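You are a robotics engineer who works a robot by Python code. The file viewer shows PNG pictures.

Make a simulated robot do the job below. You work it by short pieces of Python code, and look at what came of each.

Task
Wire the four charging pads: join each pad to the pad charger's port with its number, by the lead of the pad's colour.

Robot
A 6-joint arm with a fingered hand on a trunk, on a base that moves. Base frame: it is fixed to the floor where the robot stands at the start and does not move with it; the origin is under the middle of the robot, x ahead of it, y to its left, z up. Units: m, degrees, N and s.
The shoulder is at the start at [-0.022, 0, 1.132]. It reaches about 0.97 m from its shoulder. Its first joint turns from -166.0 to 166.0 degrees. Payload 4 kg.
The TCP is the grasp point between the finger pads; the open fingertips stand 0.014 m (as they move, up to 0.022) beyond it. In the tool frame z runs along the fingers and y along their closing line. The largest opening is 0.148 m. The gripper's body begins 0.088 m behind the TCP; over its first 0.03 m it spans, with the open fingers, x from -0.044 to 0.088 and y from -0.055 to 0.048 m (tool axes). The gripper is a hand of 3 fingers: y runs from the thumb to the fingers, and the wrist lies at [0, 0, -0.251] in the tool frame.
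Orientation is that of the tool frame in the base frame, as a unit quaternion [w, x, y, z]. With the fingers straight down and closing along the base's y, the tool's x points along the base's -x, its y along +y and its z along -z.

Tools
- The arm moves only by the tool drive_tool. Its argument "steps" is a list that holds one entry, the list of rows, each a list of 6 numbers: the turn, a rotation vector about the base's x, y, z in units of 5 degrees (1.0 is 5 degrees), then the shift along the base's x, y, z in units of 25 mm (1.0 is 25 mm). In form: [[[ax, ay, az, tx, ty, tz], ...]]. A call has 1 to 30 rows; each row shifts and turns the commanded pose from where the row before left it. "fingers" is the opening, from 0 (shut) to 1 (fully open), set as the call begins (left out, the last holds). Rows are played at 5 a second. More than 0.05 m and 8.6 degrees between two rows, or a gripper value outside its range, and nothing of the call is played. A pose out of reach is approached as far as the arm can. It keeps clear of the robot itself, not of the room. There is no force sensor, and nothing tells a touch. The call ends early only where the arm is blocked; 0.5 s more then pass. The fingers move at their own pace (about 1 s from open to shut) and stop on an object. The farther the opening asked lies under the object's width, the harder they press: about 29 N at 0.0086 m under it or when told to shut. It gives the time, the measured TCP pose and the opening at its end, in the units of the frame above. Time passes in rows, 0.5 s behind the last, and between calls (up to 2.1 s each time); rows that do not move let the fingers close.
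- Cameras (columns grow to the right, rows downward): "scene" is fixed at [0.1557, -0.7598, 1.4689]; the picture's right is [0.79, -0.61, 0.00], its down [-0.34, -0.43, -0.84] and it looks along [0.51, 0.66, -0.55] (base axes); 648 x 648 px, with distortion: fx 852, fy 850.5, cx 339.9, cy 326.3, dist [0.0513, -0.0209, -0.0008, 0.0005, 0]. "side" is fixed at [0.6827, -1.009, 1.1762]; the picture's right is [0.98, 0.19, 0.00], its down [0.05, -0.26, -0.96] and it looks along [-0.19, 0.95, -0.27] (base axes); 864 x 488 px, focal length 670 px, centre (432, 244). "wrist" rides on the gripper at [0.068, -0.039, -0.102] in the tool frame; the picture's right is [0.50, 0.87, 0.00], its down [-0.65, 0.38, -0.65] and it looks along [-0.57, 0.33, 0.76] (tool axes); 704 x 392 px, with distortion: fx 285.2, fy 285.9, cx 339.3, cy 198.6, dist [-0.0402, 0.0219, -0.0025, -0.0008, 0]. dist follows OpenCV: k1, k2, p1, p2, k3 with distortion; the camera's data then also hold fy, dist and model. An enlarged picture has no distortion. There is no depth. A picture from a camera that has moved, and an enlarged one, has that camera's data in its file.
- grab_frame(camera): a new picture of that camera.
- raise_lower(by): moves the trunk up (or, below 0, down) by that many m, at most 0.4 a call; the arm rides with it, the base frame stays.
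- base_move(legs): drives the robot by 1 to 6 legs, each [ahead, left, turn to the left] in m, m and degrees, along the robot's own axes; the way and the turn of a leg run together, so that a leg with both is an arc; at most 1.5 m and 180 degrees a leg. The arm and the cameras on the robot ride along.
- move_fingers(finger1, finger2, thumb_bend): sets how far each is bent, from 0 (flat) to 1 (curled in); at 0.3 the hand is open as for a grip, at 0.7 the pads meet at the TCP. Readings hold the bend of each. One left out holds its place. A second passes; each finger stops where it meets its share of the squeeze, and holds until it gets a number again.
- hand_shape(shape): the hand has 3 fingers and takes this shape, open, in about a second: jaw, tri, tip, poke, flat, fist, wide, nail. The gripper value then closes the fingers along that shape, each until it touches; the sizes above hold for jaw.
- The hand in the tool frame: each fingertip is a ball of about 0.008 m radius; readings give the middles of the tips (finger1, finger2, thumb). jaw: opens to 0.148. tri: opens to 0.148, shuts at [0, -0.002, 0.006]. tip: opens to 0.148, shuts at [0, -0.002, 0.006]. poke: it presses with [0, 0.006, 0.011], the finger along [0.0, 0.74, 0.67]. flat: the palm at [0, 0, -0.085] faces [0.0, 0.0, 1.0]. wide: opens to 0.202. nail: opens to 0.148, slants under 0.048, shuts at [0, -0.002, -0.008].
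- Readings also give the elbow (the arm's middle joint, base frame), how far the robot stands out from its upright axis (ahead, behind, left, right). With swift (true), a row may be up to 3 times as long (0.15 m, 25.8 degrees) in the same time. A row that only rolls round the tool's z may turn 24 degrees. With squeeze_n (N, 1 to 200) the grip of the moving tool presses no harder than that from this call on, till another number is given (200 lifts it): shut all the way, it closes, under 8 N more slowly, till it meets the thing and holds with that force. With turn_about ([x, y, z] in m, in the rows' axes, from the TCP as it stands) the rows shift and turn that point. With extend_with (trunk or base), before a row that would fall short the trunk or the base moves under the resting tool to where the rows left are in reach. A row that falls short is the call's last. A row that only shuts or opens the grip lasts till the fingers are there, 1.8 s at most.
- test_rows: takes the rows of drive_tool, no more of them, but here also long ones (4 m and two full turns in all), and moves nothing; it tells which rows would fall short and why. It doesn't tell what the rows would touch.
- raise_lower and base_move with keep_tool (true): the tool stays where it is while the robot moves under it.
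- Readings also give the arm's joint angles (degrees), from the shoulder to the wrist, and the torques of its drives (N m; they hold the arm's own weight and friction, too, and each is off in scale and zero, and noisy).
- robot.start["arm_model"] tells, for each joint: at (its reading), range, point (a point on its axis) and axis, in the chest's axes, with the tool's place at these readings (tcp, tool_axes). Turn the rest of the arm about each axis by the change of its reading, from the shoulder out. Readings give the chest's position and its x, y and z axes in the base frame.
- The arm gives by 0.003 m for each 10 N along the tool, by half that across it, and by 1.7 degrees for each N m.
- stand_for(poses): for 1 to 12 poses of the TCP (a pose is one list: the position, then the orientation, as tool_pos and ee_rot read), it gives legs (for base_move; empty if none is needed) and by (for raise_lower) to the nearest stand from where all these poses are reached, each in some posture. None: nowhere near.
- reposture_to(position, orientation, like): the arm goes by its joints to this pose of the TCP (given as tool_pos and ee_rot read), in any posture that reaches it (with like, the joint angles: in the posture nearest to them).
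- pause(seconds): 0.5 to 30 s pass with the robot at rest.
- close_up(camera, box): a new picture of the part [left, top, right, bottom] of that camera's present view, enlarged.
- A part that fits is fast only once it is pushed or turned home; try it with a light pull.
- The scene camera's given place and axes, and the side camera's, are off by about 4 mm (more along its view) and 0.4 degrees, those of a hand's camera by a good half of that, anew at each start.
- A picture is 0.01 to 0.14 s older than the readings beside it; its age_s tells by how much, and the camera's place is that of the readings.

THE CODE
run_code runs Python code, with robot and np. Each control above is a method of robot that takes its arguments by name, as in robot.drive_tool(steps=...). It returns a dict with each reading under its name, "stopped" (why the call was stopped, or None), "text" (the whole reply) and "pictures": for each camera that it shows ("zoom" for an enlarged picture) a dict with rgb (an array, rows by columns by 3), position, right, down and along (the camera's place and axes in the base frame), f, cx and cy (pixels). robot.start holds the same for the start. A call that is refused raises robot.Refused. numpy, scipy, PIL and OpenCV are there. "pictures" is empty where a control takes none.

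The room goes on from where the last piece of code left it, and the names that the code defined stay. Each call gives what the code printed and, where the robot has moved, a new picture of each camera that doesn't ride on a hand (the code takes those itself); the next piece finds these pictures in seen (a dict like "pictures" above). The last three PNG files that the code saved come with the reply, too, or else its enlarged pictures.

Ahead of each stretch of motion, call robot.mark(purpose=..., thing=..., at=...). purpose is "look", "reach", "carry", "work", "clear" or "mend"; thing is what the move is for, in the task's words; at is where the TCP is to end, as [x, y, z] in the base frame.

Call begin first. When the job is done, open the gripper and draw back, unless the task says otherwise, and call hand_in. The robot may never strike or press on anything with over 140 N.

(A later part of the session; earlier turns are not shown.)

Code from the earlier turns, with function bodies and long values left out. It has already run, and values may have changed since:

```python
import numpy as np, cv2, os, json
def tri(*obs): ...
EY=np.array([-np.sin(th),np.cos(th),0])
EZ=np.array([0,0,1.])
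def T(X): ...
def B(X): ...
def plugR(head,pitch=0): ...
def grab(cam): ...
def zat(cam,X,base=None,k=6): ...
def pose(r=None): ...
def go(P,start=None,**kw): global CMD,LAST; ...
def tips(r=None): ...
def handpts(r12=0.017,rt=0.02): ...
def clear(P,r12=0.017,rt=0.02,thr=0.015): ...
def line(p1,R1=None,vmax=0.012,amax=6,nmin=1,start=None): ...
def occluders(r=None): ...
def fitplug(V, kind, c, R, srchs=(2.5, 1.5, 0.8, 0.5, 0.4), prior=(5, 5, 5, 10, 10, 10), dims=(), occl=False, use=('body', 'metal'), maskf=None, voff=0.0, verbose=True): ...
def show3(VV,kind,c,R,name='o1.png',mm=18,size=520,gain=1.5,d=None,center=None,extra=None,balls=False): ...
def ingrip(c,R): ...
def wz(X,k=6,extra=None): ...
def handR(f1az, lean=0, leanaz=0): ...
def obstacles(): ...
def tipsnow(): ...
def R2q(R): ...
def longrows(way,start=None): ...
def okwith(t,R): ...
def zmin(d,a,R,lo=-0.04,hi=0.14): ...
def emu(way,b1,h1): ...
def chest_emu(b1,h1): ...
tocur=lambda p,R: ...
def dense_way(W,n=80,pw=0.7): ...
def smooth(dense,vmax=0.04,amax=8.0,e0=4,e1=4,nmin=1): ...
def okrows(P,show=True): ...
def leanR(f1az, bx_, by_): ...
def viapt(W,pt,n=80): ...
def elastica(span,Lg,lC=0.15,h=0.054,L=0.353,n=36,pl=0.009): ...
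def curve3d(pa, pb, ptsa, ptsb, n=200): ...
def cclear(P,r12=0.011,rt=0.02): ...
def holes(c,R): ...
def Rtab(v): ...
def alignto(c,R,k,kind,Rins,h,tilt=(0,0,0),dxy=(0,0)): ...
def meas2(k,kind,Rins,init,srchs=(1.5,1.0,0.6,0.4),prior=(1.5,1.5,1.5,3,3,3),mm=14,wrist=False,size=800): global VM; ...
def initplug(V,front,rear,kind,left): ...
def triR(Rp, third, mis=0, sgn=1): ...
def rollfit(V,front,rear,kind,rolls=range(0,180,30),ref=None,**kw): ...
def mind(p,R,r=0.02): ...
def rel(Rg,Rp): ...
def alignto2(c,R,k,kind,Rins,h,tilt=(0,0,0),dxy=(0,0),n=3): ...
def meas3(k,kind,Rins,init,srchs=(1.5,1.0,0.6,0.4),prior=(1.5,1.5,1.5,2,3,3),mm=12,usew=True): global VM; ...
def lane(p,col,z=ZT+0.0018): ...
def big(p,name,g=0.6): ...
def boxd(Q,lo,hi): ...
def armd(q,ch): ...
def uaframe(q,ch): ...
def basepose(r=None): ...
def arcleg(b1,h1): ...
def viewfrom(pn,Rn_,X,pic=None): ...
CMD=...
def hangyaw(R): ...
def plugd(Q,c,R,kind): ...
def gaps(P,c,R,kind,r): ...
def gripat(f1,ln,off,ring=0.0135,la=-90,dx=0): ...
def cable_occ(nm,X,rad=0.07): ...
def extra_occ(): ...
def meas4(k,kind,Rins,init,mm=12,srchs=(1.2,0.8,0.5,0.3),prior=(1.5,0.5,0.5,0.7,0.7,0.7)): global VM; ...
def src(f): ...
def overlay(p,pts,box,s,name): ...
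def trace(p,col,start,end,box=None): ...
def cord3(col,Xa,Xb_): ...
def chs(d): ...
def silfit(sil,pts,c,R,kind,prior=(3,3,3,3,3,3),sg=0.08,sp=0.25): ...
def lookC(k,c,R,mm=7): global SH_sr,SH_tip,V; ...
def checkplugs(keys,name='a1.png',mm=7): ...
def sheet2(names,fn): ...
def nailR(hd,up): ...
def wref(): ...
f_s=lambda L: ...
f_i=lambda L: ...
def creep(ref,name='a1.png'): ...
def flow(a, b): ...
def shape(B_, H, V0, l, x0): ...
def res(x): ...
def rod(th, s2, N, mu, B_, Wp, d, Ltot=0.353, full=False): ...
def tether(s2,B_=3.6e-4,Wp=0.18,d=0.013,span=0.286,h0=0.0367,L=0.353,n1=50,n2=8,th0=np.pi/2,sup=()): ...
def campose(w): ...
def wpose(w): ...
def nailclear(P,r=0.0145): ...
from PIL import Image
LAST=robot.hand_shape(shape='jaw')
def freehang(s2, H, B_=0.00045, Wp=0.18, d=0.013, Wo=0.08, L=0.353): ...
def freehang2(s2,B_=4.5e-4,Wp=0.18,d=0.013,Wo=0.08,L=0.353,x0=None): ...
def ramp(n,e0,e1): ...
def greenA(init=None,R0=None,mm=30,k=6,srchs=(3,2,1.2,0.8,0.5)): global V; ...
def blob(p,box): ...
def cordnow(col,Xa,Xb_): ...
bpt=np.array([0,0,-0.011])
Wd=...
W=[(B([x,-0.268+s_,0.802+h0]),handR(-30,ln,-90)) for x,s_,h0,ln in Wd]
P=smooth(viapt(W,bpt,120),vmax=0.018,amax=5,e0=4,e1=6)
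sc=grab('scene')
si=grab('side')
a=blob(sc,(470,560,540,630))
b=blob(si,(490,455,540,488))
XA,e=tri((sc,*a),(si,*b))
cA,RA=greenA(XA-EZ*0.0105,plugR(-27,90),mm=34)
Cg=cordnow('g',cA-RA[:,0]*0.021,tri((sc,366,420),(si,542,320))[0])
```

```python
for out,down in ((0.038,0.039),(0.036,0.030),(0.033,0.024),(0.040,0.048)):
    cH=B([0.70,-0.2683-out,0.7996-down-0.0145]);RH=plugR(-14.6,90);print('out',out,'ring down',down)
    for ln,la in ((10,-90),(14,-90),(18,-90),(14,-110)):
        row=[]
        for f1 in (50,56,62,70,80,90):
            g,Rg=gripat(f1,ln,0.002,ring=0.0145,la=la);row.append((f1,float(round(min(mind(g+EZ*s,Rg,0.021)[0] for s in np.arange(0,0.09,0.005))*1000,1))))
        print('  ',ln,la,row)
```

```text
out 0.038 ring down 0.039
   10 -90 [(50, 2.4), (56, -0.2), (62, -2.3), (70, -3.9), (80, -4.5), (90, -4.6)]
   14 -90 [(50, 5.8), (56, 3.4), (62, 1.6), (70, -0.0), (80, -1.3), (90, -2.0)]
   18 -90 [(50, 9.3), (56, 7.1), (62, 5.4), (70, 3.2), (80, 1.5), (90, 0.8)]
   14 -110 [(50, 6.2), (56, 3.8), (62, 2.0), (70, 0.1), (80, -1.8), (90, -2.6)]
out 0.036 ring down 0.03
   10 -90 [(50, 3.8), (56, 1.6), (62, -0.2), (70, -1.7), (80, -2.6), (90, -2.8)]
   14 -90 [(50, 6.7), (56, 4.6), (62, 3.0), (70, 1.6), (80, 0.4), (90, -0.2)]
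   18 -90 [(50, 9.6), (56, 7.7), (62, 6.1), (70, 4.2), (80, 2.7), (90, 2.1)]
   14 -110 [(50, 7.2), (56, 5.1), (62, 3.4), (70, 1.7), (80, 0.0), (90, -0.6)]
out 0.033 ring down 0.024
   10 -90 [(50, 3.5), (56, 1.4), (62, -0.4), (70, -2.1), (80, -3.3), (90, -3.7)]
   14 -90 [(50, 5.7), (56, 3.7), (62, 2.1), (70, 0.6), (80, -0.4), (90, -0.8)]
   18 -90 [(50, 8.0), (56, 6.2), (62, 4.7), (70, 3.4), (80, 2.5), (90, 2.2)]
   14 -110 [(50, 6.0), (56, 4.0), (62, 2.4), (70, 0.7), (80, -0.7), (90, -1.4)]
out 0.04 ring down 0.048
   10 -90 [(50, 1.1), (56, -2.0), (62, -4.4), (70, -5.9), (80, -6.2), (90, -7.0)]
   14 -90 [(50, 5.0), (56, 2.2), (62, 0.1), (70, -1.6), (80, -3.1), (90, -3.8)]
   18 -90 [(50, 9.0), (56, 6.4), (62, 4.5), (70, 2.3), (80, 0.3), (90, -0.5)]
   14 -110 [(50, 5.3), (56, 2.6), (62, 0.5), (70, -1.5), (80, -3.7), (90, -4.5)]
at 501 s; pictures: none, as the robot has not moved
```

```python
Rr=handR(-30,56,-90);b1=B([0.665,-0.268+0.2855,0.802+0.0215])
P=smooth(viapt([(b1,Rr)],bpt,20),vmax=0.005,amax=2,e0=1,e1=2)
clear(P,0.008,0.009,thr=0.02);okrows(P)
print('C tip height',T(P[-1][0]+Rr@np.array([0,0,0.0225]))[2]-0.7996)
P2=[(P[-1][0]+EZ*h,Rr) for h in (0.001,0.003,0.005)]
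clear(P2[-1:],0.019,0.019,thr=0.02);clear(P2[1:2],0.019,0.019,thr=0.02)
robot.mark(purpose='carry',thing='small plug of the green lead, down on the shelf',at=[float(x) for x in P[-1][0]])
go(P)
robot.mark(purpose='clear',thing='small plug of the green lead',at=[float(x) for x in P2[-1][0]])
go(P2,fingers=0.16)
w=grab('wrist');Image.fromarray(w['rgb']).resize((1056,588),Image.LANCZOS).save('wrist.png')
```

```text
clear: {'table/f1mid': (7.2, 4), 'table/f1tip': (3.1, 4), 'table/f2mid': (7.2, 4), 'table/f2tip': (3.1, 4), 'table/f1prox': (10.1, 4), 'table/f2prox': (10.1, 4), 'table/thtip': (13.8, 4)}
5 joints min [ -0.  39. 114.  61.  59.  16.   0.] max [  1.  42. 115.  63.  62.  19.   0.] step 1.0 every row is in reach
C tip height 0.005167037733729951
clear: {'table/f1prox': (13.3, 0), 'table/f1mid': (7.7, 0), 'table/f1tip': (3.5, 0), 'table/f2prox': (13.3, 0), 'table/f2mid': (7.7, 0), 'table/f2tip': (3.5, 0)}
clear: {'table/f1prox': (11.3, 0), 'table/f1mid': (5.7, 0), 'table/f1tip': (1.5, 0), 'table/f2prox': (11.3, 0), 'table/f2mid': (5.7, 0), 'table/f2tip': (1.5, 0)}
t 502.8 T [0.6655 0.0252 0.8166] err mm [ 0.5 -1.5 -0.7] deg [ 0.13 -0.24 -0.07] w 0.0049 [0.7, 0.71, 0.69] [[0.007, 0.0044, 0.0052], [-0.0075, 0.0045, 0.0044], [0.0006, -0.0078, 0.0054]] [0.9, 42.1, 0.0, 113.5, 62.9, 62.1, 15.7]
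t 503.9 T [0.6641 0.0257 0.8215] err mm [-0.9 -1.  -0.8] deg [-0.04 -0.11  0.14] w 0.0254 [0.64, 0.64, 0.63] [[0.0184, 0.0102, 0.0061], [-0.0164, 0.0089, 0.0053], [0.0003, -0.0204, 0.005]] [0.9, 41.5, 0.0, 113.8, 62.8, 62.2, 16.1]
at 504 s; pictures: scene, side, wrist.png
```

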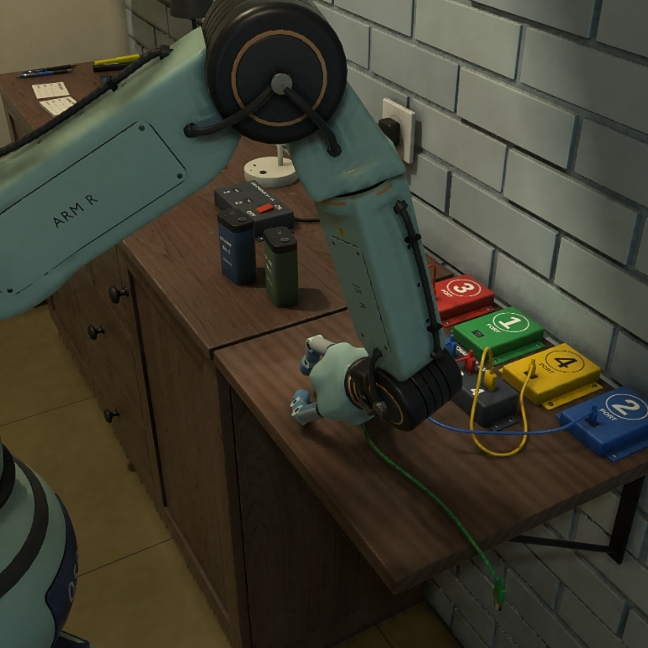

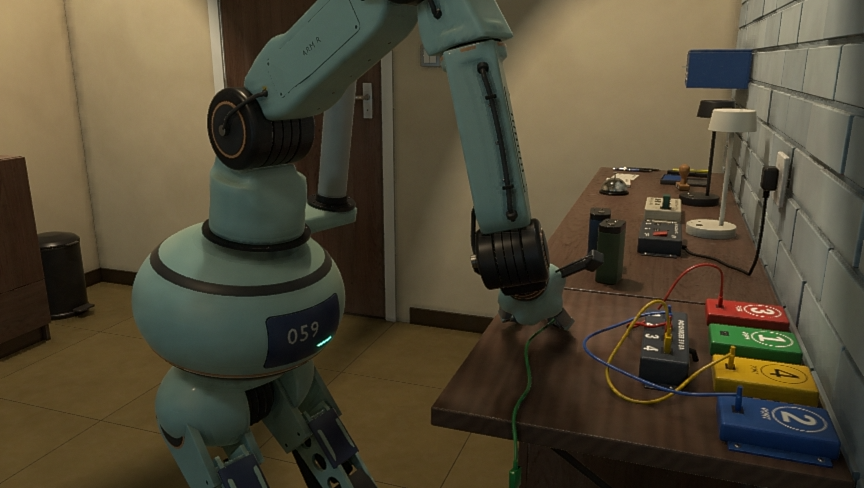

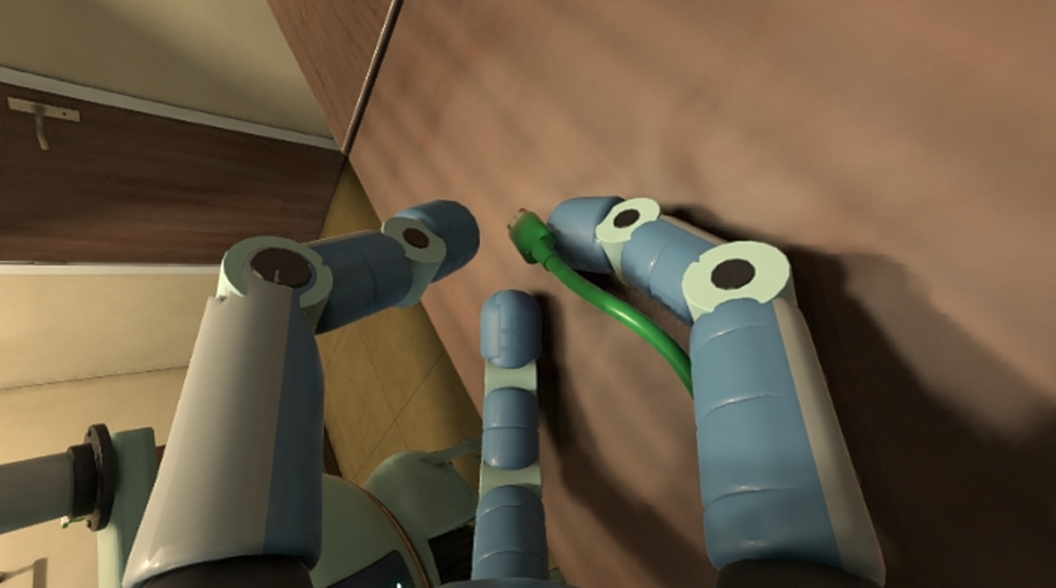

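```python
p,Rt=pose();X=p+Rt@np.array([0.003,0.004,0.005])
w=wz(X,3);show3([w],None,X,Rt,mm=34,size=900,gain=1.6,name='a2.png',center=X,balls=True)
sc=grab('scene');si=grab('side')
Xs=tips()[0];V2=[zat('side',p,k=6),zat('scene',p,k=6)]
show3(V2,None,p,Rt,mm=60,size=700,gain=2.4,name='a3.png',center=p,balls=True)
print(T(tips()))
cA2,RA2=greenA(cA,RA,mm=34);print(T(cA2-cA)*1000)
```

```text
[[0.6825 0.025  0.8097]
 [0.6477 0.025  0.8111]
 [0.6643 0.0412 0.8356]]
fit [ 0.7012 -0.3054  0.7456] fwd [ 0.003 -0.003 -1.   ] left [ 0.288  0.958 -0.002] n [150, 148] sd [0.04 0.03 0.01 0.14 0.06 0.13] {} voff [ 0. -0.]
top az -16.7 pitch 89.8
[ 1.4433  1.0714 -0.8513]
at 504 s; pictures: a2.png, a3.png, a1.png
```

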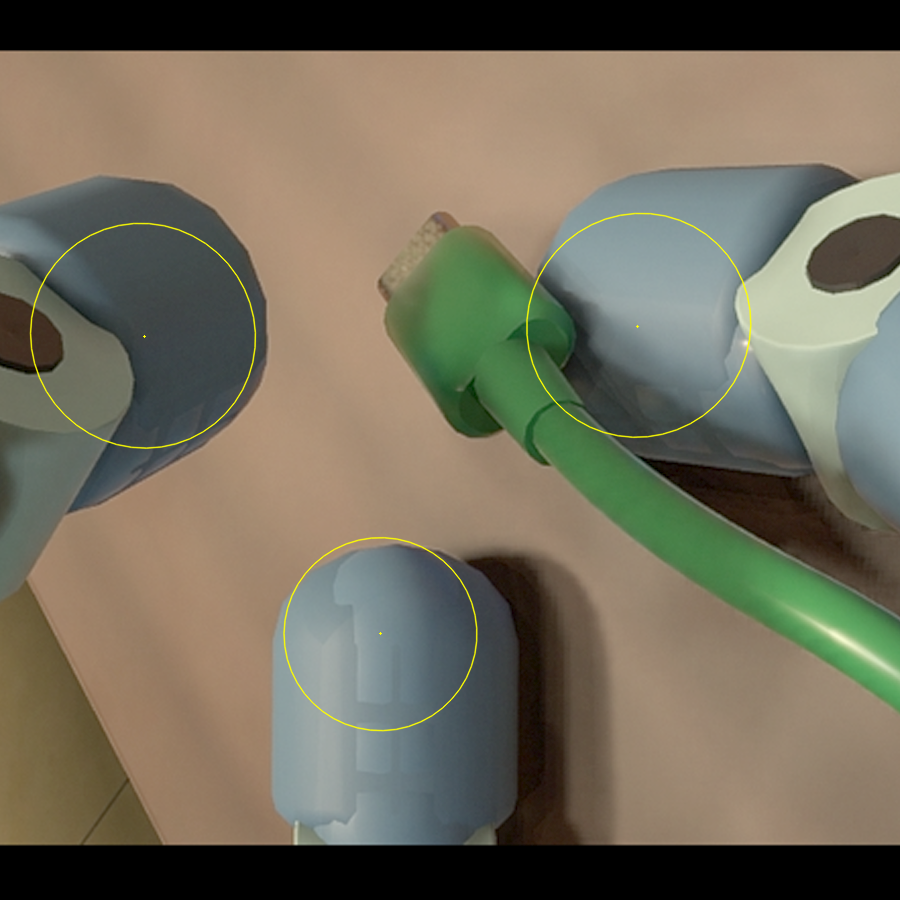

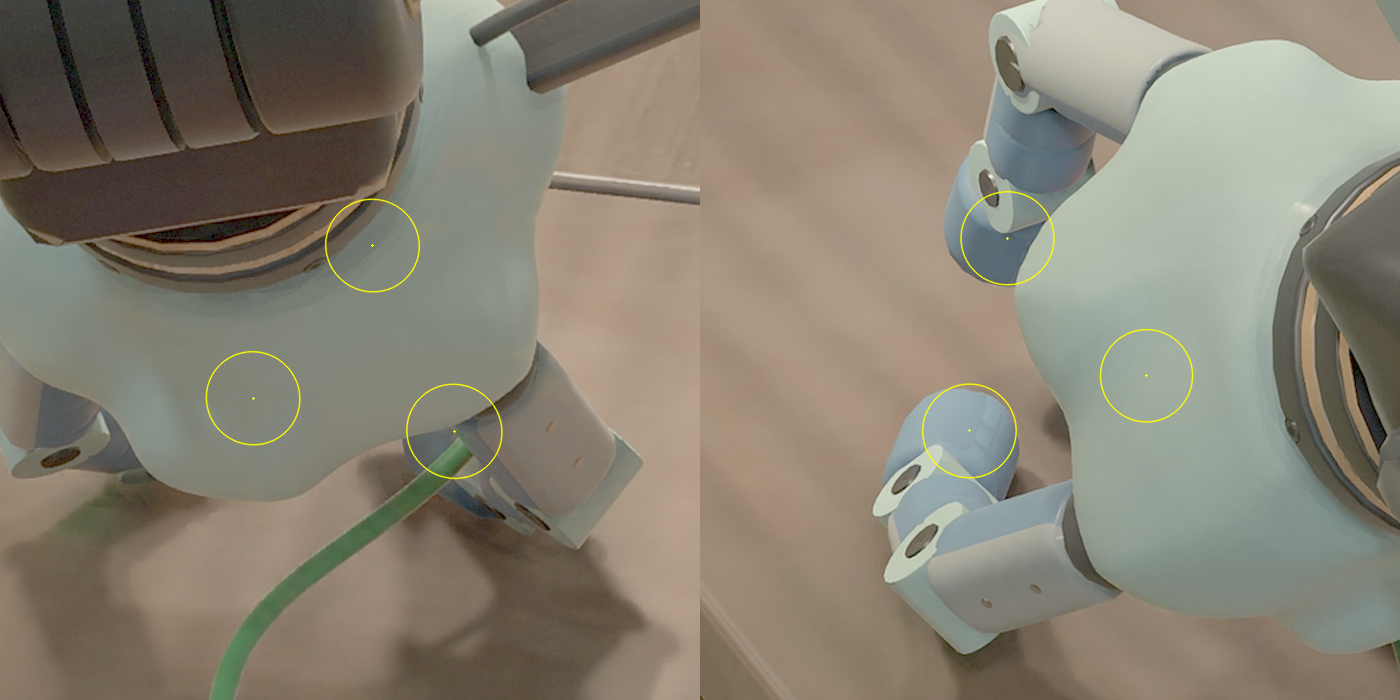

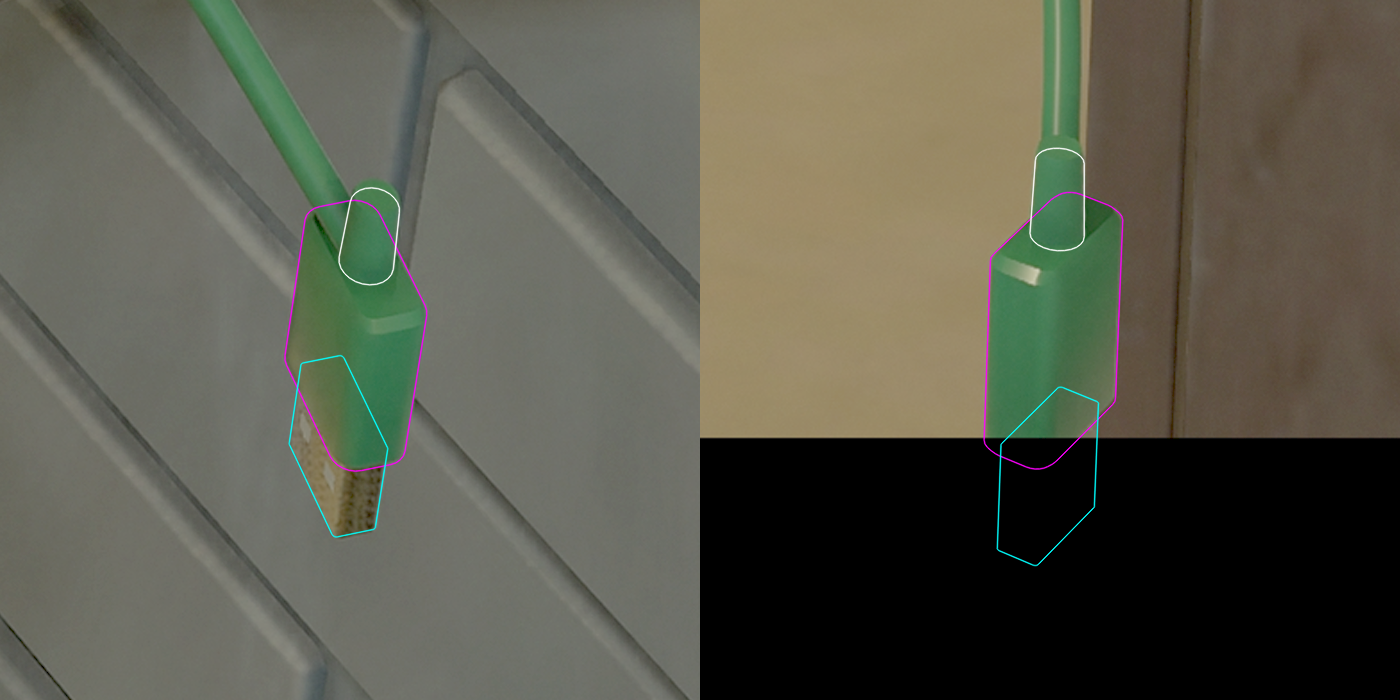

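```python
P=line(CMD[0]+B([0.004,0.034,0.0045]),vmax=0.009);clear(P,0.026,0.026,thr=0.015);okrows(P)
robot.mark(purpose='clear',thing='small plug of the green lead',at=[float(x) for x in P[-1][0]])
go(P,fingers=0.23)
w=grab('wrist');Image.fromarray(w['rgb']).resize((1056,588),Image.LANCZOS).save('wrist.png')
```

```text
clear: {'table/f1prox': (12.5, 0), 'table/f1mid': (5.1, 0), 'table/f1tip': (1.0, 0), 'table/f2prox': (12.5, 0), 'table/f2mid': (5.1, 0), 'table/f2tip': (1.0, 0)}
6 joints min [ -4.  40. 114.  63.  60.  16.   0.] max [  0.  41. 115.  67.  62.  17.   0.] step 1.0 every row is in reach
t 505.8 T [0.6683 0.0586 0.8253] err mm [-0.7 -2.  -1.5] deg [-0.04 -0.11  0.14] w 0.0356 [0.61, 0.61, 0.6] [[0.0223, 0.012, 0.0059], [-0.022, 0.0126, 0.0057], [0.0002, -0.0245, 0.0049]] [-3.5, 40.5, 0.0, 115.2, 66.5, 60.4, 16.4]
at 506 s; pictures: scene, side, wrist.png
```

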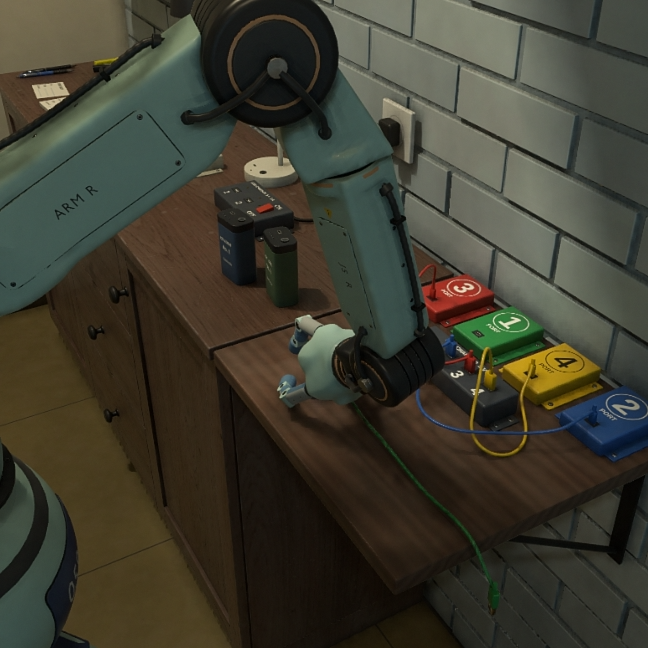

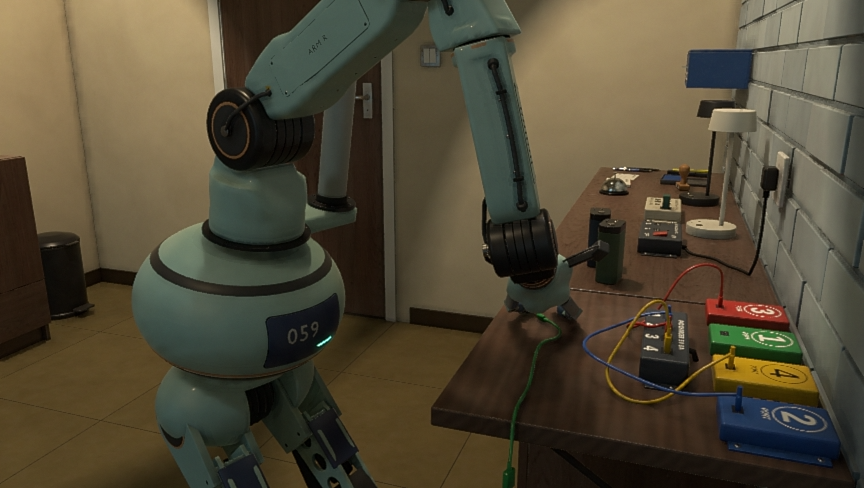

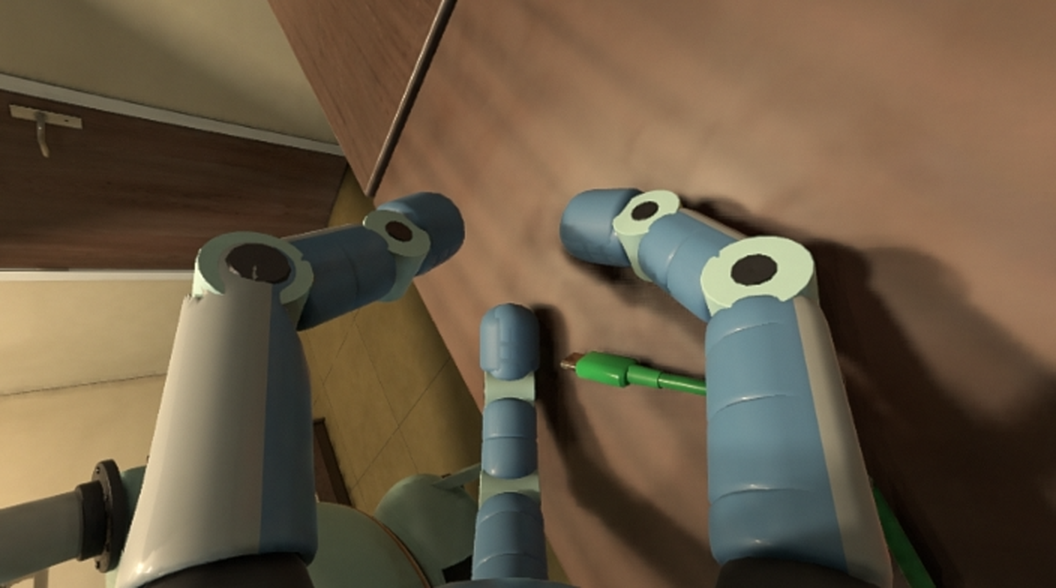

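```python
sc=grab('scene');si=grab('side')
a=blob(sc,(470,560,540,640));b=blob(si,(490,455,540,488));XA,e=tri((sc,*a),(si,*b));print(a,b,T(XA),e)
cA,RA=greenA(XA-EZ*0.012,plugR(-17,90),mm=34)
print('pin',T(cA-RA[:,0]*0.021))
Cg=cordnow('g',cA-RA[:,0]*0.021,tri((sc,358,408),(si,556,328))[0])
print(np.round(T(Cg[::max(1,len(Cg)//16)]),4))
```

```text
(np.float64(493.69444444444446), np.float64(593.9074074074074)) (np.float64(508.1046511627907), np.float64(479.45348837209303)) [ 0.6948 -0.3043  0.7534] [0.0015194536069417265, 0.001519453606941864]
fit [ 0.6946 -0.3045  0.742 ] fwd [ 0.009 -0.001 -1.   ] left [0.365 0.931 0.002] n [149, 126] sd [0.04 0.03 0.02 0.16 0.07 0.14] {} voff [ 0. -0.]
top az -21.4 pitch 89.5
pin [ 0.6944 -0.3045  0.763 ]
[[ 0.6944 -0.3038  0.7637]
 [ 0.6931 -0.2969  0.772 ]
 [ 0.692  -0.2886  0.78  ]
 [ 0.6912 -0.281   0.7889]
 [ 0.6902 -0.2731  0.7976]
 [ 0.6893 -0.2626  0.8048]
 [ 0.689  -0.2452  0.8076]
 [ 0.689  -0.2248  0.8059]
 [ 0.6887 -0.2032  0.8031]
 [ 0.6884 -0.1817  0.8019]
 [ 0.6873 -0.1623  0.8055]
 [ 0.6858 -0.1433  0.8095]
 [ 0.6844 -0.1241  0.8146]
 [ 0.6849 -0.1013  0.816 ]
 [ 0.6884 -0.0725  0.8125]
 [ 0.695  -0.0383  0.8049]
 [ 0.6958 -0.0308  0.8135]]
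at 506 s; pictures: a1.png
```

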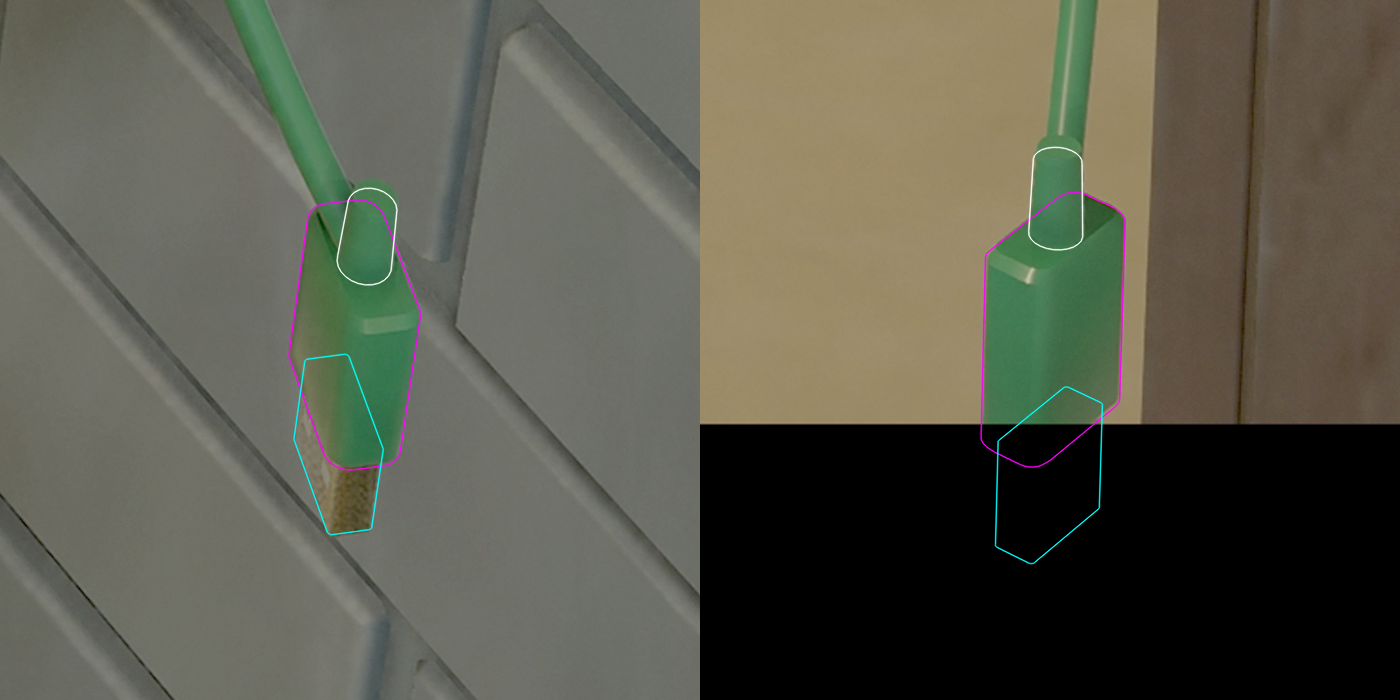

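```python
cH,RH=cA,RA
cg=Cg[:90]
def cordgap(P,r):
    H,N=handpts(r,r);best=(9,)
    for n,(p,R) in enumerate(P):
        Q=p+H[:,:3]@R.T;D=np.linalg.norm(Q[:,None]-cg[None],axis=2)-H[:,3:4]-0.002;i=np.unravel_index(D.argmin(),D.shape)[0]
        if D.min()<best[0]: best=(D.min(),N[i],n)
    return round(float(best[0])*1000,1),best[1]
for ln,la in ((12,-90),(15,-90),(18,-90),(15,-65)):
  for f1 in (48,52,56):
    for off in (0.001,0.003):
        g,Rg=gripat(f1,ln,off,ring=0.014,la=la)
        Pp=[(g+EZ*s,Rg) for s in np.arange(0,0.07,0.004)];m=min(mind(p,R,0.022) for p,R in Pp)
        print(ln,la,f1,off,'shelf',round(m[0]*1000,1),m[1],'closed',round(mind(g,Rg,0.015)[0]*1000,1),{k:float(v) for k,v in gaps(Pp,cH,RH,'A',0.022).items()},cordgap(Pp,0.022),cordgap(Pp[:1],0.015),np.round(rel(Rg,RH)),np.round((g+np.array([[0.0138,0.008,0.006],[-0.012,0.007,0.006],[0,-0.014,0.006]])@Rg.T-cH)@RH[:,0]*1000,1))
```

```text
12 -90 48 0.001 shelf 1.3 f1prox closed 2.7 {'f1': 5.4, 'f2': 7.3, 'th': 9.0} (7.2, 'f1tip') (5.3, 'f1tip') [ 12. -21.] [-15.9 -10.7 -14.2]
12 -90 48 0.003 shelf 2.9 f1prox closed 4.4 {'f1': 4.1, 'f2': 9.1, 'th': 8.3} (7.0, 'f1tip') (4.2, 'f1tip') [ 12. -21.] [-15.9 -10.7 -14.2]
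12 -90 52 0.001 shelf -0.7 f1mid closed 1.2 {'f1': 5.2, 'f2': 7.5, 'th': 8.7} (6.2, 'f1tip') (5.1, 'f1tip') [ 12. -17.] [-16.  -10.8 -14. ]
12 -90 52 0.003 shelf 1.3 f1mid closed 2.8 {'f1': 3.8, 'f2': 9.2, 'th': 8.1} (5.9, 'f1tip') (3.9, 'f1tip') [ 12. -17.] [-16.  -10.8 -14. ]
12 -90 56 0.001 shelf -2.6 f1mid closed 0.1 {'f1': 5.1, 'f2': 7.8, 'th': 8.4} (5.1, 'f1tip') (4.7, 'f1tip') [ 12. -13.] [-16.2 -10.8 -13.8]
12 -90 56 0.003 shelf -0.6 f1mid closed 1.5 {'f1': 3.6, 'f2': 9.4, 'th': 8.0} (4.8, 'f1tip') (3.7, 'f1tip') [ 12. -13.] [-16.2 -10.8 -13.8]
15 -90 48 0.001 shelf 3.7 f1mid closed 5.7 {'f1': 5.3, 'f2': 7.0, 'th': 9.0} (7.2, 'f1tip') (5.0, 'f1tip') [ 15. -21.] [-16.5 -10.  -14.4]
15 -90 48 0.003 shelf 5.7 f1mid closed 7.4 {'f1': 4.0, 'f2': 8.8, 'th': 8.3} (7.0, 'f1tip') (3.9, 'f1tip') [ 15. -21.] [-16.5 -10.  -14.4]
15 -90 52 0.001 shelf 1.6 f1mid closed 4.2 {'f1': 5.1, 'f2': 7.3, 'th': 8.7} (6.2, 'f1tip') (4.9, 'f1tip') [ 15. -17.] [-16.7 -10.1 -14.1]
15 -90 52 0.003 shelf 3.6 f1mid closed 5.8 {'f1': 3.7, 'f2': 9.0, 'th': 8.1} (5.9, 'f1tip') (3.6, 'f1tip') [ 15. -17.] [-16.7 -10.1 -14.1]
15 -90 56 0.001 shelf -0.2 f1mid closed 2.8 {'f1': 5.0, 'f2': 7.5, 'th': 8.4} (5.0, 'f1tip') (4.3, 'f1tip') [ 15. -13.] [-16.9 -10.2 -13.9]
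15 -90 56 0.003 shelf 1.8 f1mid closed 4.5 {'f1': 3.5, 'f2': 9.2, 'th': 8.0} (4.8, 'f1tip') (3.3, 'f1tip') [ 15. -13.] [-16.9 -10.2 -13.9]
18 -90 48 0.001 shelf 6.1 f1mid closed 8.6 {'f1': 5.1, 'f2': 6.7, 'th': 9.0} (7.2, 'f1tip') (4.8, 'f1tip') [ 18. -21.] [-17.1  -9.4 -14.5]
18 -90 48 0.003 shelf 8.1 f1mid closed 10.4 {'f1': 3.9, 'f2': 8.5, 'th': 8.3} (7.0, 'f1tip') (3.6, 'f1tip') [ 18. -21.] [-17.1  -9.4 -14.5]
18 -90 52 0.001 shelf 4.2 f1mid closed 6.9 {'f1': 4.9, 'f2': 7.0, 'th': 8.7} (6.1, 'f1tip') (4.6, 'f1tip') [ 18. -17.] [-17.3  -9.5 -14.2]
18 -90 52 0.003 shelf 6.1 f1mid closed 8.9 {'f1': 3.6, 'f2': 8.7, 'th': 8.1} (6.0, 'f1tip') (3.3, 'f1tip') [ 18. -17.] [-17.3  -9.5 -14.2]
18 -90 56 0.001 shelf 2.4 f1mid closed 5.3 {'f1': 4.8, 'f2': 7.3, 'th': 8.4} (5.0, 'f1tip') (3.9, 'f1tip') [ 18. -13.] [-17.5  -9.6 -13.9]
18 -90 56 0.003 shelf 4.4 f1mid closed 7.2 {'f1': 3.3, 'f2': 8.9, 'th': 8.0} (4.8, 'f1tip') (3.0, 'f1tip') [ 18. -13.] [-17.5  -9.6 -13.9]
15 -65 48 0.001 shelf 0.4 f1prox closed 2.2 {'f1': 5.5, 'f2': 6.9, 'th': 8.8} (7.3, 'f1tip') (5.2, 'thtip') [ 15. -21.] [-15.   -9.8 -15.7]
15 -65 48 0.003 shelf 2.3 f1prox closed 4.1 {'f1': 4.2, 'f2': 8.7, 'th': 8.1} (7.1, 'f1tip') (4.6, 'f1tip') [ 15. -21.] [-15.   -9.8 -15.7]
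15 -65 52 0.001 shelf -1.3 f1prox closed 0.5 {'f1': 5.3, 'f2': 7.1, 'th': 8.5} (6.2, 'f1tip') (5.4, 'thtip') [ 15. -17.] [-15.2  -9.8 -15.5]
15 -65 52 0.003 shelf 0.5 f1prox closed 2.3 {'f1': 4.0, 'f2': 8.8, 'th': 7.9} (6.0, 'f1tip') (4.3, 'f1tip') [ 15. -17.] [-15.2  -9.8 -15.5]
15 -65 56 0.001 shelf -2.3 f1prox closed -0.9 {'f1': 5.2, 'f2': 7.3, 'th': 8.2} (5.2, 'f1tip') (5.3, 'f1tip') [ 15. -13.] [-15.5  -9.8 -15.3]
15 -65 56 0.003 shelf -0.9 f1prox closed 0.8 {'f1': 3.7, 'f2': 9.0, 'th': 7.8} (4.9, 'f1tip') (4.0, 'f1tip') [ 15. -13.] [-15.5  -9.8 -15.3]
at 506 s; pictures: none, as the robot has not moved
```

```python
gH,RgH=gripat(52,17,0.003,ring=0.014)
hov=gH+EZ*0.032-EY*0.003
W=[CMD,(B([0.668,0.045,0.872]),handR(-26,51,-90)),(B([0.675,-0.09,0.905]),handR(5,36,-90)),(B([0.688,-0.255,0.885]),handR(42,21,-90)),(B([0.6945,-0.312,0.835]),handR(51,17.5,-90)),(hov,RgH)]
P=smooth(dense_way(W,120),vmax=0.03,amax=8,e0=4,e1=6)
cg=Cg
okrows(P);clear(P,0.022,0.022,thr=0.02);cclear(P,0.022,0.022);print(cordgap(P,0.022),gaps(P[-6:],cH,RH,'A',0.022))
print([np.round(T(p),3).tolist() for p,R in P])
```

```text
21 joints min [ -4.  25.  89.  21.  52. -45.   0.] max [ 20.  43. 118.  66.  60.  21.   0.] step 6.0 every row is in reach
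clear: {'table/f1mid': (16.5, 20), 'table/f1tip': (12.8, 0), 'table/f2mid': (16.8, 0), 'table/f2tip': (12.5, 0)}
cords: {'yellow': (np.float64(84.9), 'f1prox', 7), 'red': (np.float64(66.1), 'f1prox', 0), 'blue': (np.float64(44.5), 'palm', 0)}
(10.7, 'f1tip') {'f1': np.float64(16.6), 'f2': np.float64(18.0), 'th': np.float64(16.3)}
[[0.669, 0.059, 0.833], [0.668, 0.057, 0.844], [0.668, 0.051, 0.861], [0.668, 0.037, 0.88], [0.669, 0.01, 0.894], [0.671, -0.019, 0.9], [0.672, -0.049, 0.903], [0.674, -0.079, 0.905], [0.676, -0.109, 0.906], [0.678, -0.139, 0.906], [0.68, -0.168, 0.905], [0.683, -0.198, 0.902], [0.685, -0.227, 0.895], [0.688, -0.255, 0.885], [0.691, -0.281, 0.87], [0.693, -0.3, 0.853], [0.694, -0.312, 0.835], [0.695, -0.315, 0.819], [0.695, -0.314, 0.806], [0.695, -0.313, 0.797], [0.695, -0.312, 0.793]]
at 506 s; pictures: scene, side
```

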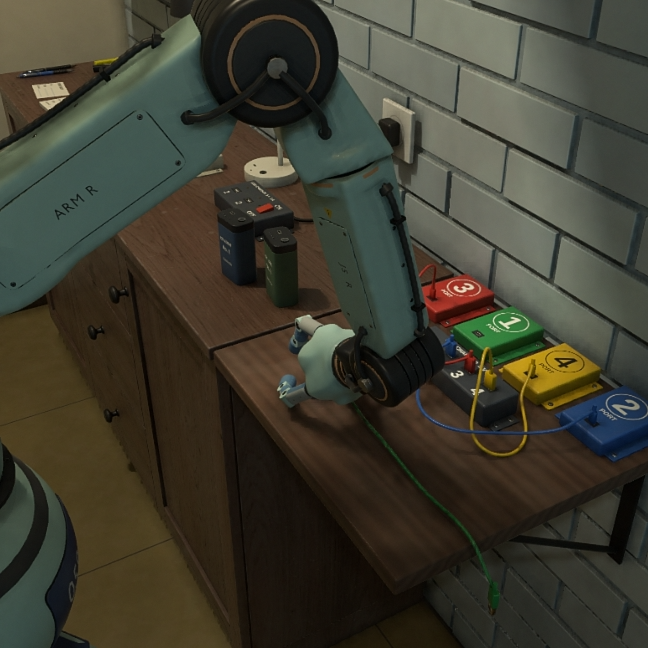

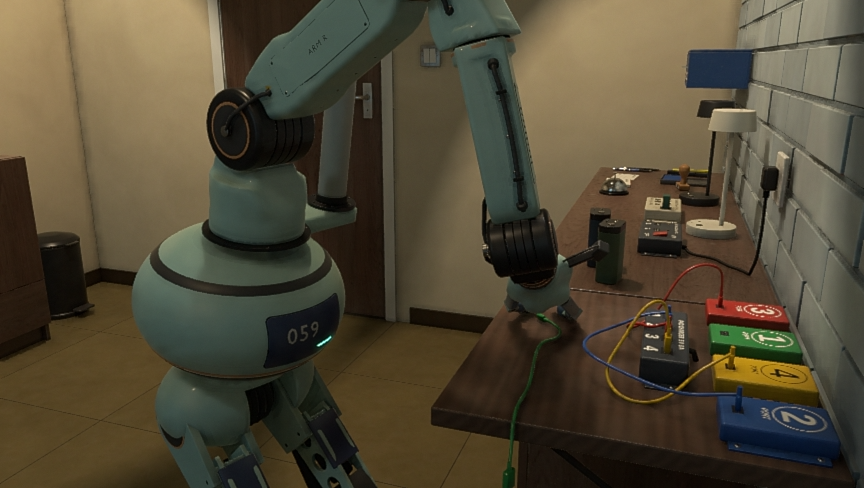

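```python
robot.mark(purpose='reach',thing='large plug of the green lead',at=[float(x) for x in gH])
go(P,fingers=0.178)
X=cH+EZ*0.012
V=[wz(X,3),zat('scene',X,k=6),zat('side',X,k=6)]
cH2,RH2,d,VV=fitplug(V,'A',cH,RH,occl=occluders(),srchs=(2,1.5,1.0,0.6,0.4),prior=(3,3,3,12,12,12),use=('body','metal','sr'),voff=1.0)
show3(VV,'A',cH2,RH2,mm=36,size=620,gain=1.9,name='a1.png',center=cH+EZ*0.022,balls=True);ingrip(cH2,RH2);print(hangyaw(RH2),T(cH2-cH)*1000)
```

```text
t 510.6 T [ 0.6956 -0.3143  0.793 ] err mm [ 0.6 -2.2 -0.2] deg [-0.09 -0.17  0.29] w 0.0259 [0.63, 0.63, 0.63] [[0.018, 0.0104, 0.0052], [-0.0178, 0.0105, 0.0044], [0.0007, -0.0206, 0.0063]] [19.7, 43.5, 0.0, 88.3, 21.2, 51.8, -45.1]
fit [ 0.6947 -0.3037  0.7426] fwd [ 0.    -0.001 -1.   ] left [ 0.38   0.925 -0.001] n [137, 139, 66] sd [0.24 0.04 0.06 0.14 0.05 0.08] {} voff [ 0.4   0.75 -0.21  2.76]
balls in plug frame (fwd,left,up) mm [[-50.2, 11.3, 10.2], [-40.6, -22.1, 18.8], [-45.4, -12.4, -15.8]] tool z in plug [ 0.956  0.27  -0.11 ] tool x [-0.289  0.928 -0.236]
-22.32064627356616 [0.0296 0.7772 0.6424]
at 511 s; pictures: scene, side, a1.png
```

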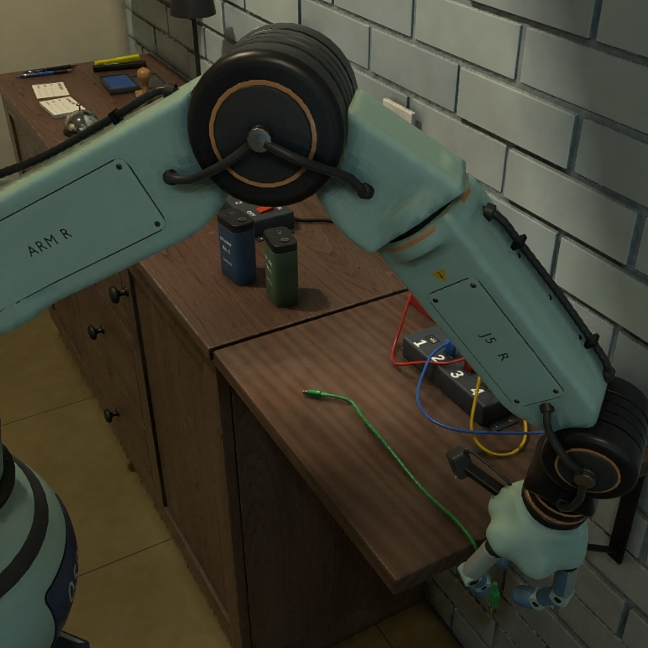

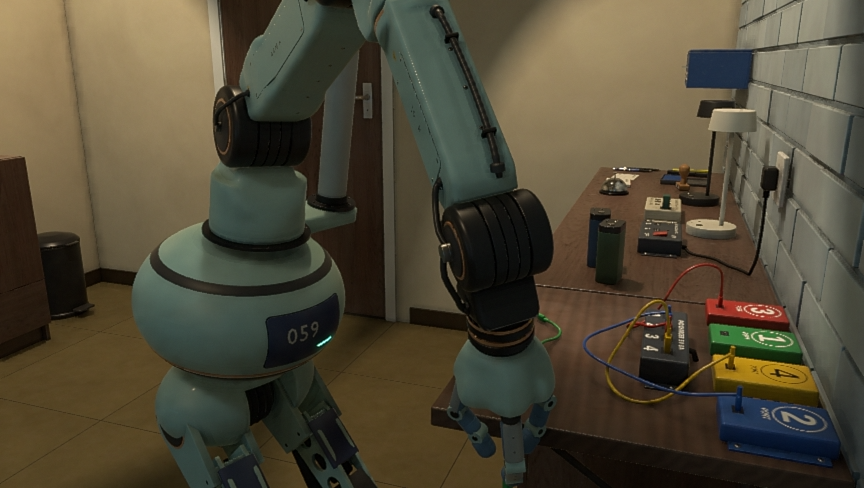

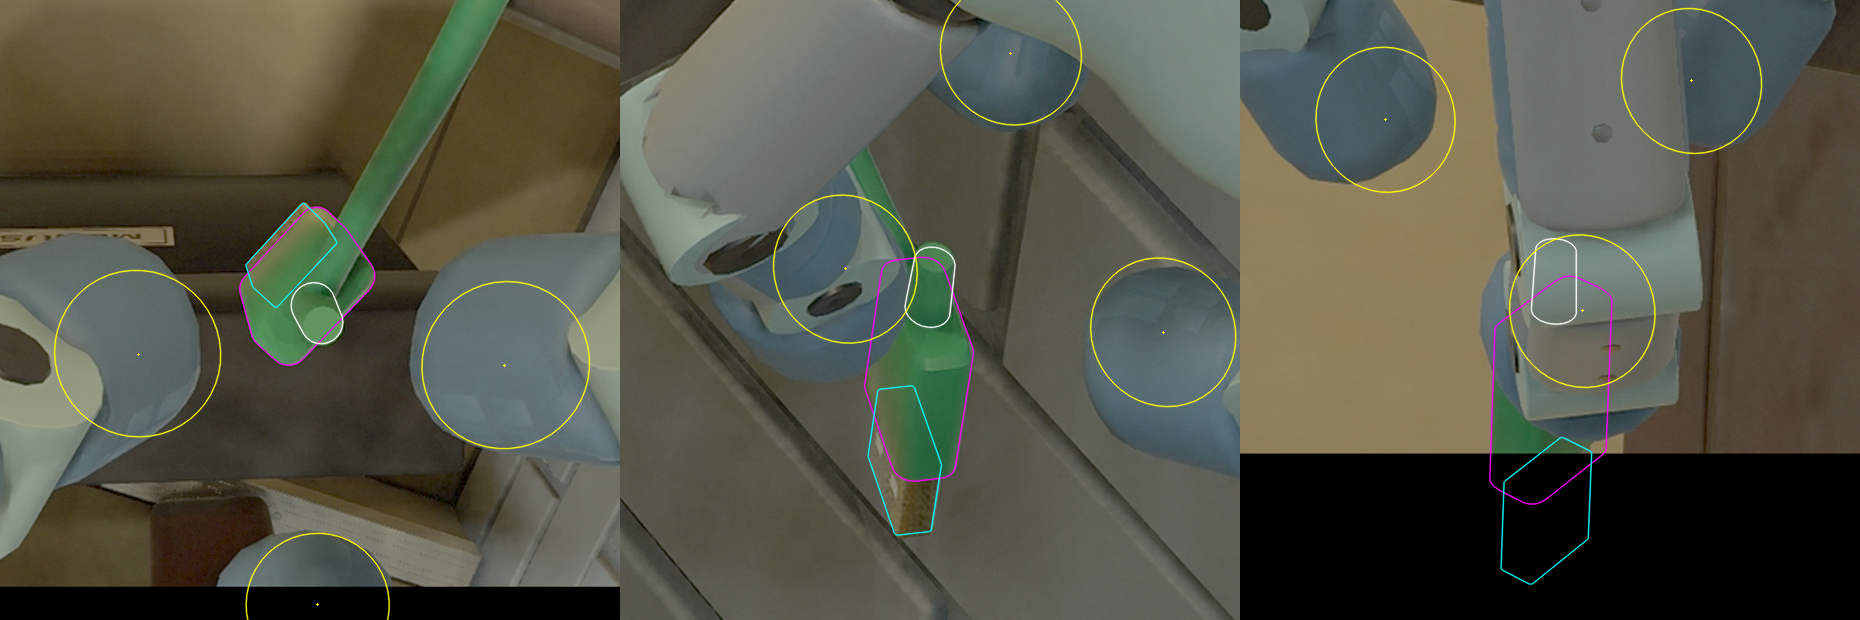

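```python
cH=(cH+cH2)/2;RH=RH2
gH,RgH=gripat(52,17,0.0028,ring=0.0142)
ERR=B([0.0003,-0.0018,0.0])
P=smooth(dense_way([CMD,(gH+EZ*0.014-EY*0.0005-ERR,RgH),(gH-ERR,RgH)]),vmax=0.007,amax=3,e0=1,e1=2);okrows(P)
print(gaps([(p+ERR,R) for p,R in P],cH,RH,'A',0.021),cordgap([(p+ERR,R) for p,R in P],0.021),mind(gH,RgH,0.021))
tqf=np.array(LAST['joint torques'])
r=go(P);print(np.array(r['joint torques'])-tqf)
V=[wz(X,3),zat('scene',X,k=6),zat('side',X,k=6)]
cH3,RH3,d,VV=fitplug(V[:2],'A',cH,RH,occl=occluders(),srchs=(2,1.5,1.0,0.6,0.4),prior=(3,3,3,12,12,12),use=('body','metal','sr'),voff=1.0)
show3(list(VV)+V[2:],'A',cH3,RH3,mm=30,size=620,gain=2.1,name='a1.png',center=cH+EZ*0.012,balls=True);ingrip(cH3,RH3);print(rel(pose()[1],RH3),T(cH3-cH)*1000)
```

```text
7 joints min [ 19.  44.  89.  21.  49. -46.   0.] max [ 19.  47.  89.  22.  51. -45.   0.] step 1.0 every row is in reach
{'f1': np.float64(2.7), 'f2': np.float64(7.7), 'th': np.float64(7.1)} (5.5, 'f1tip') (np.float64(0.005163904161639829), 'f1mid')
t 512.4 T [ 0.6949 -0.3091  0.7618] err mm [ 0.1 -2.3  0.1] deg [-0.01 -0.05  0.05] w 0.0259 [0.63, 0.63, 0.63] [[0.018, 0.0104, 0.0052], [-0.0178, 0.0105, 0.0044], [0.0007, -0.0206, 0.0063]] [19.1, 46.7, 0.0, 88.4, 22.3, 48.6, -46.1]
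[ 0.45 -0.54 -0.11  0.21  0.07 -0.12 -0.09]
fit [ 0.6954 -0.3034  0.742 ] fwd [ 0.001 -0.002 -1.   ] left [ 0.377  0.926 -0.001] n [147, 171] sd [0.18 0.04 0.06 0.12 0.05 0.08] {} voff [0.07 0.84]
balls in plug frame (fwd,left,up) mm [[-19.6, 15.3, 7.1], [-9.9, -18.1, 15.5], [-14.8, -8.2, -19.0]] tool z in plug [ 0.956  0.272 -0.111] tool x [-0.291  0.929 -0.229]
(np.float64(17.10985793931745), np.float64(-15.81171449729629)) [ 0.7303  0.6844 -0.2457]
at 512 s; pictures: scene, side, a1.png
```

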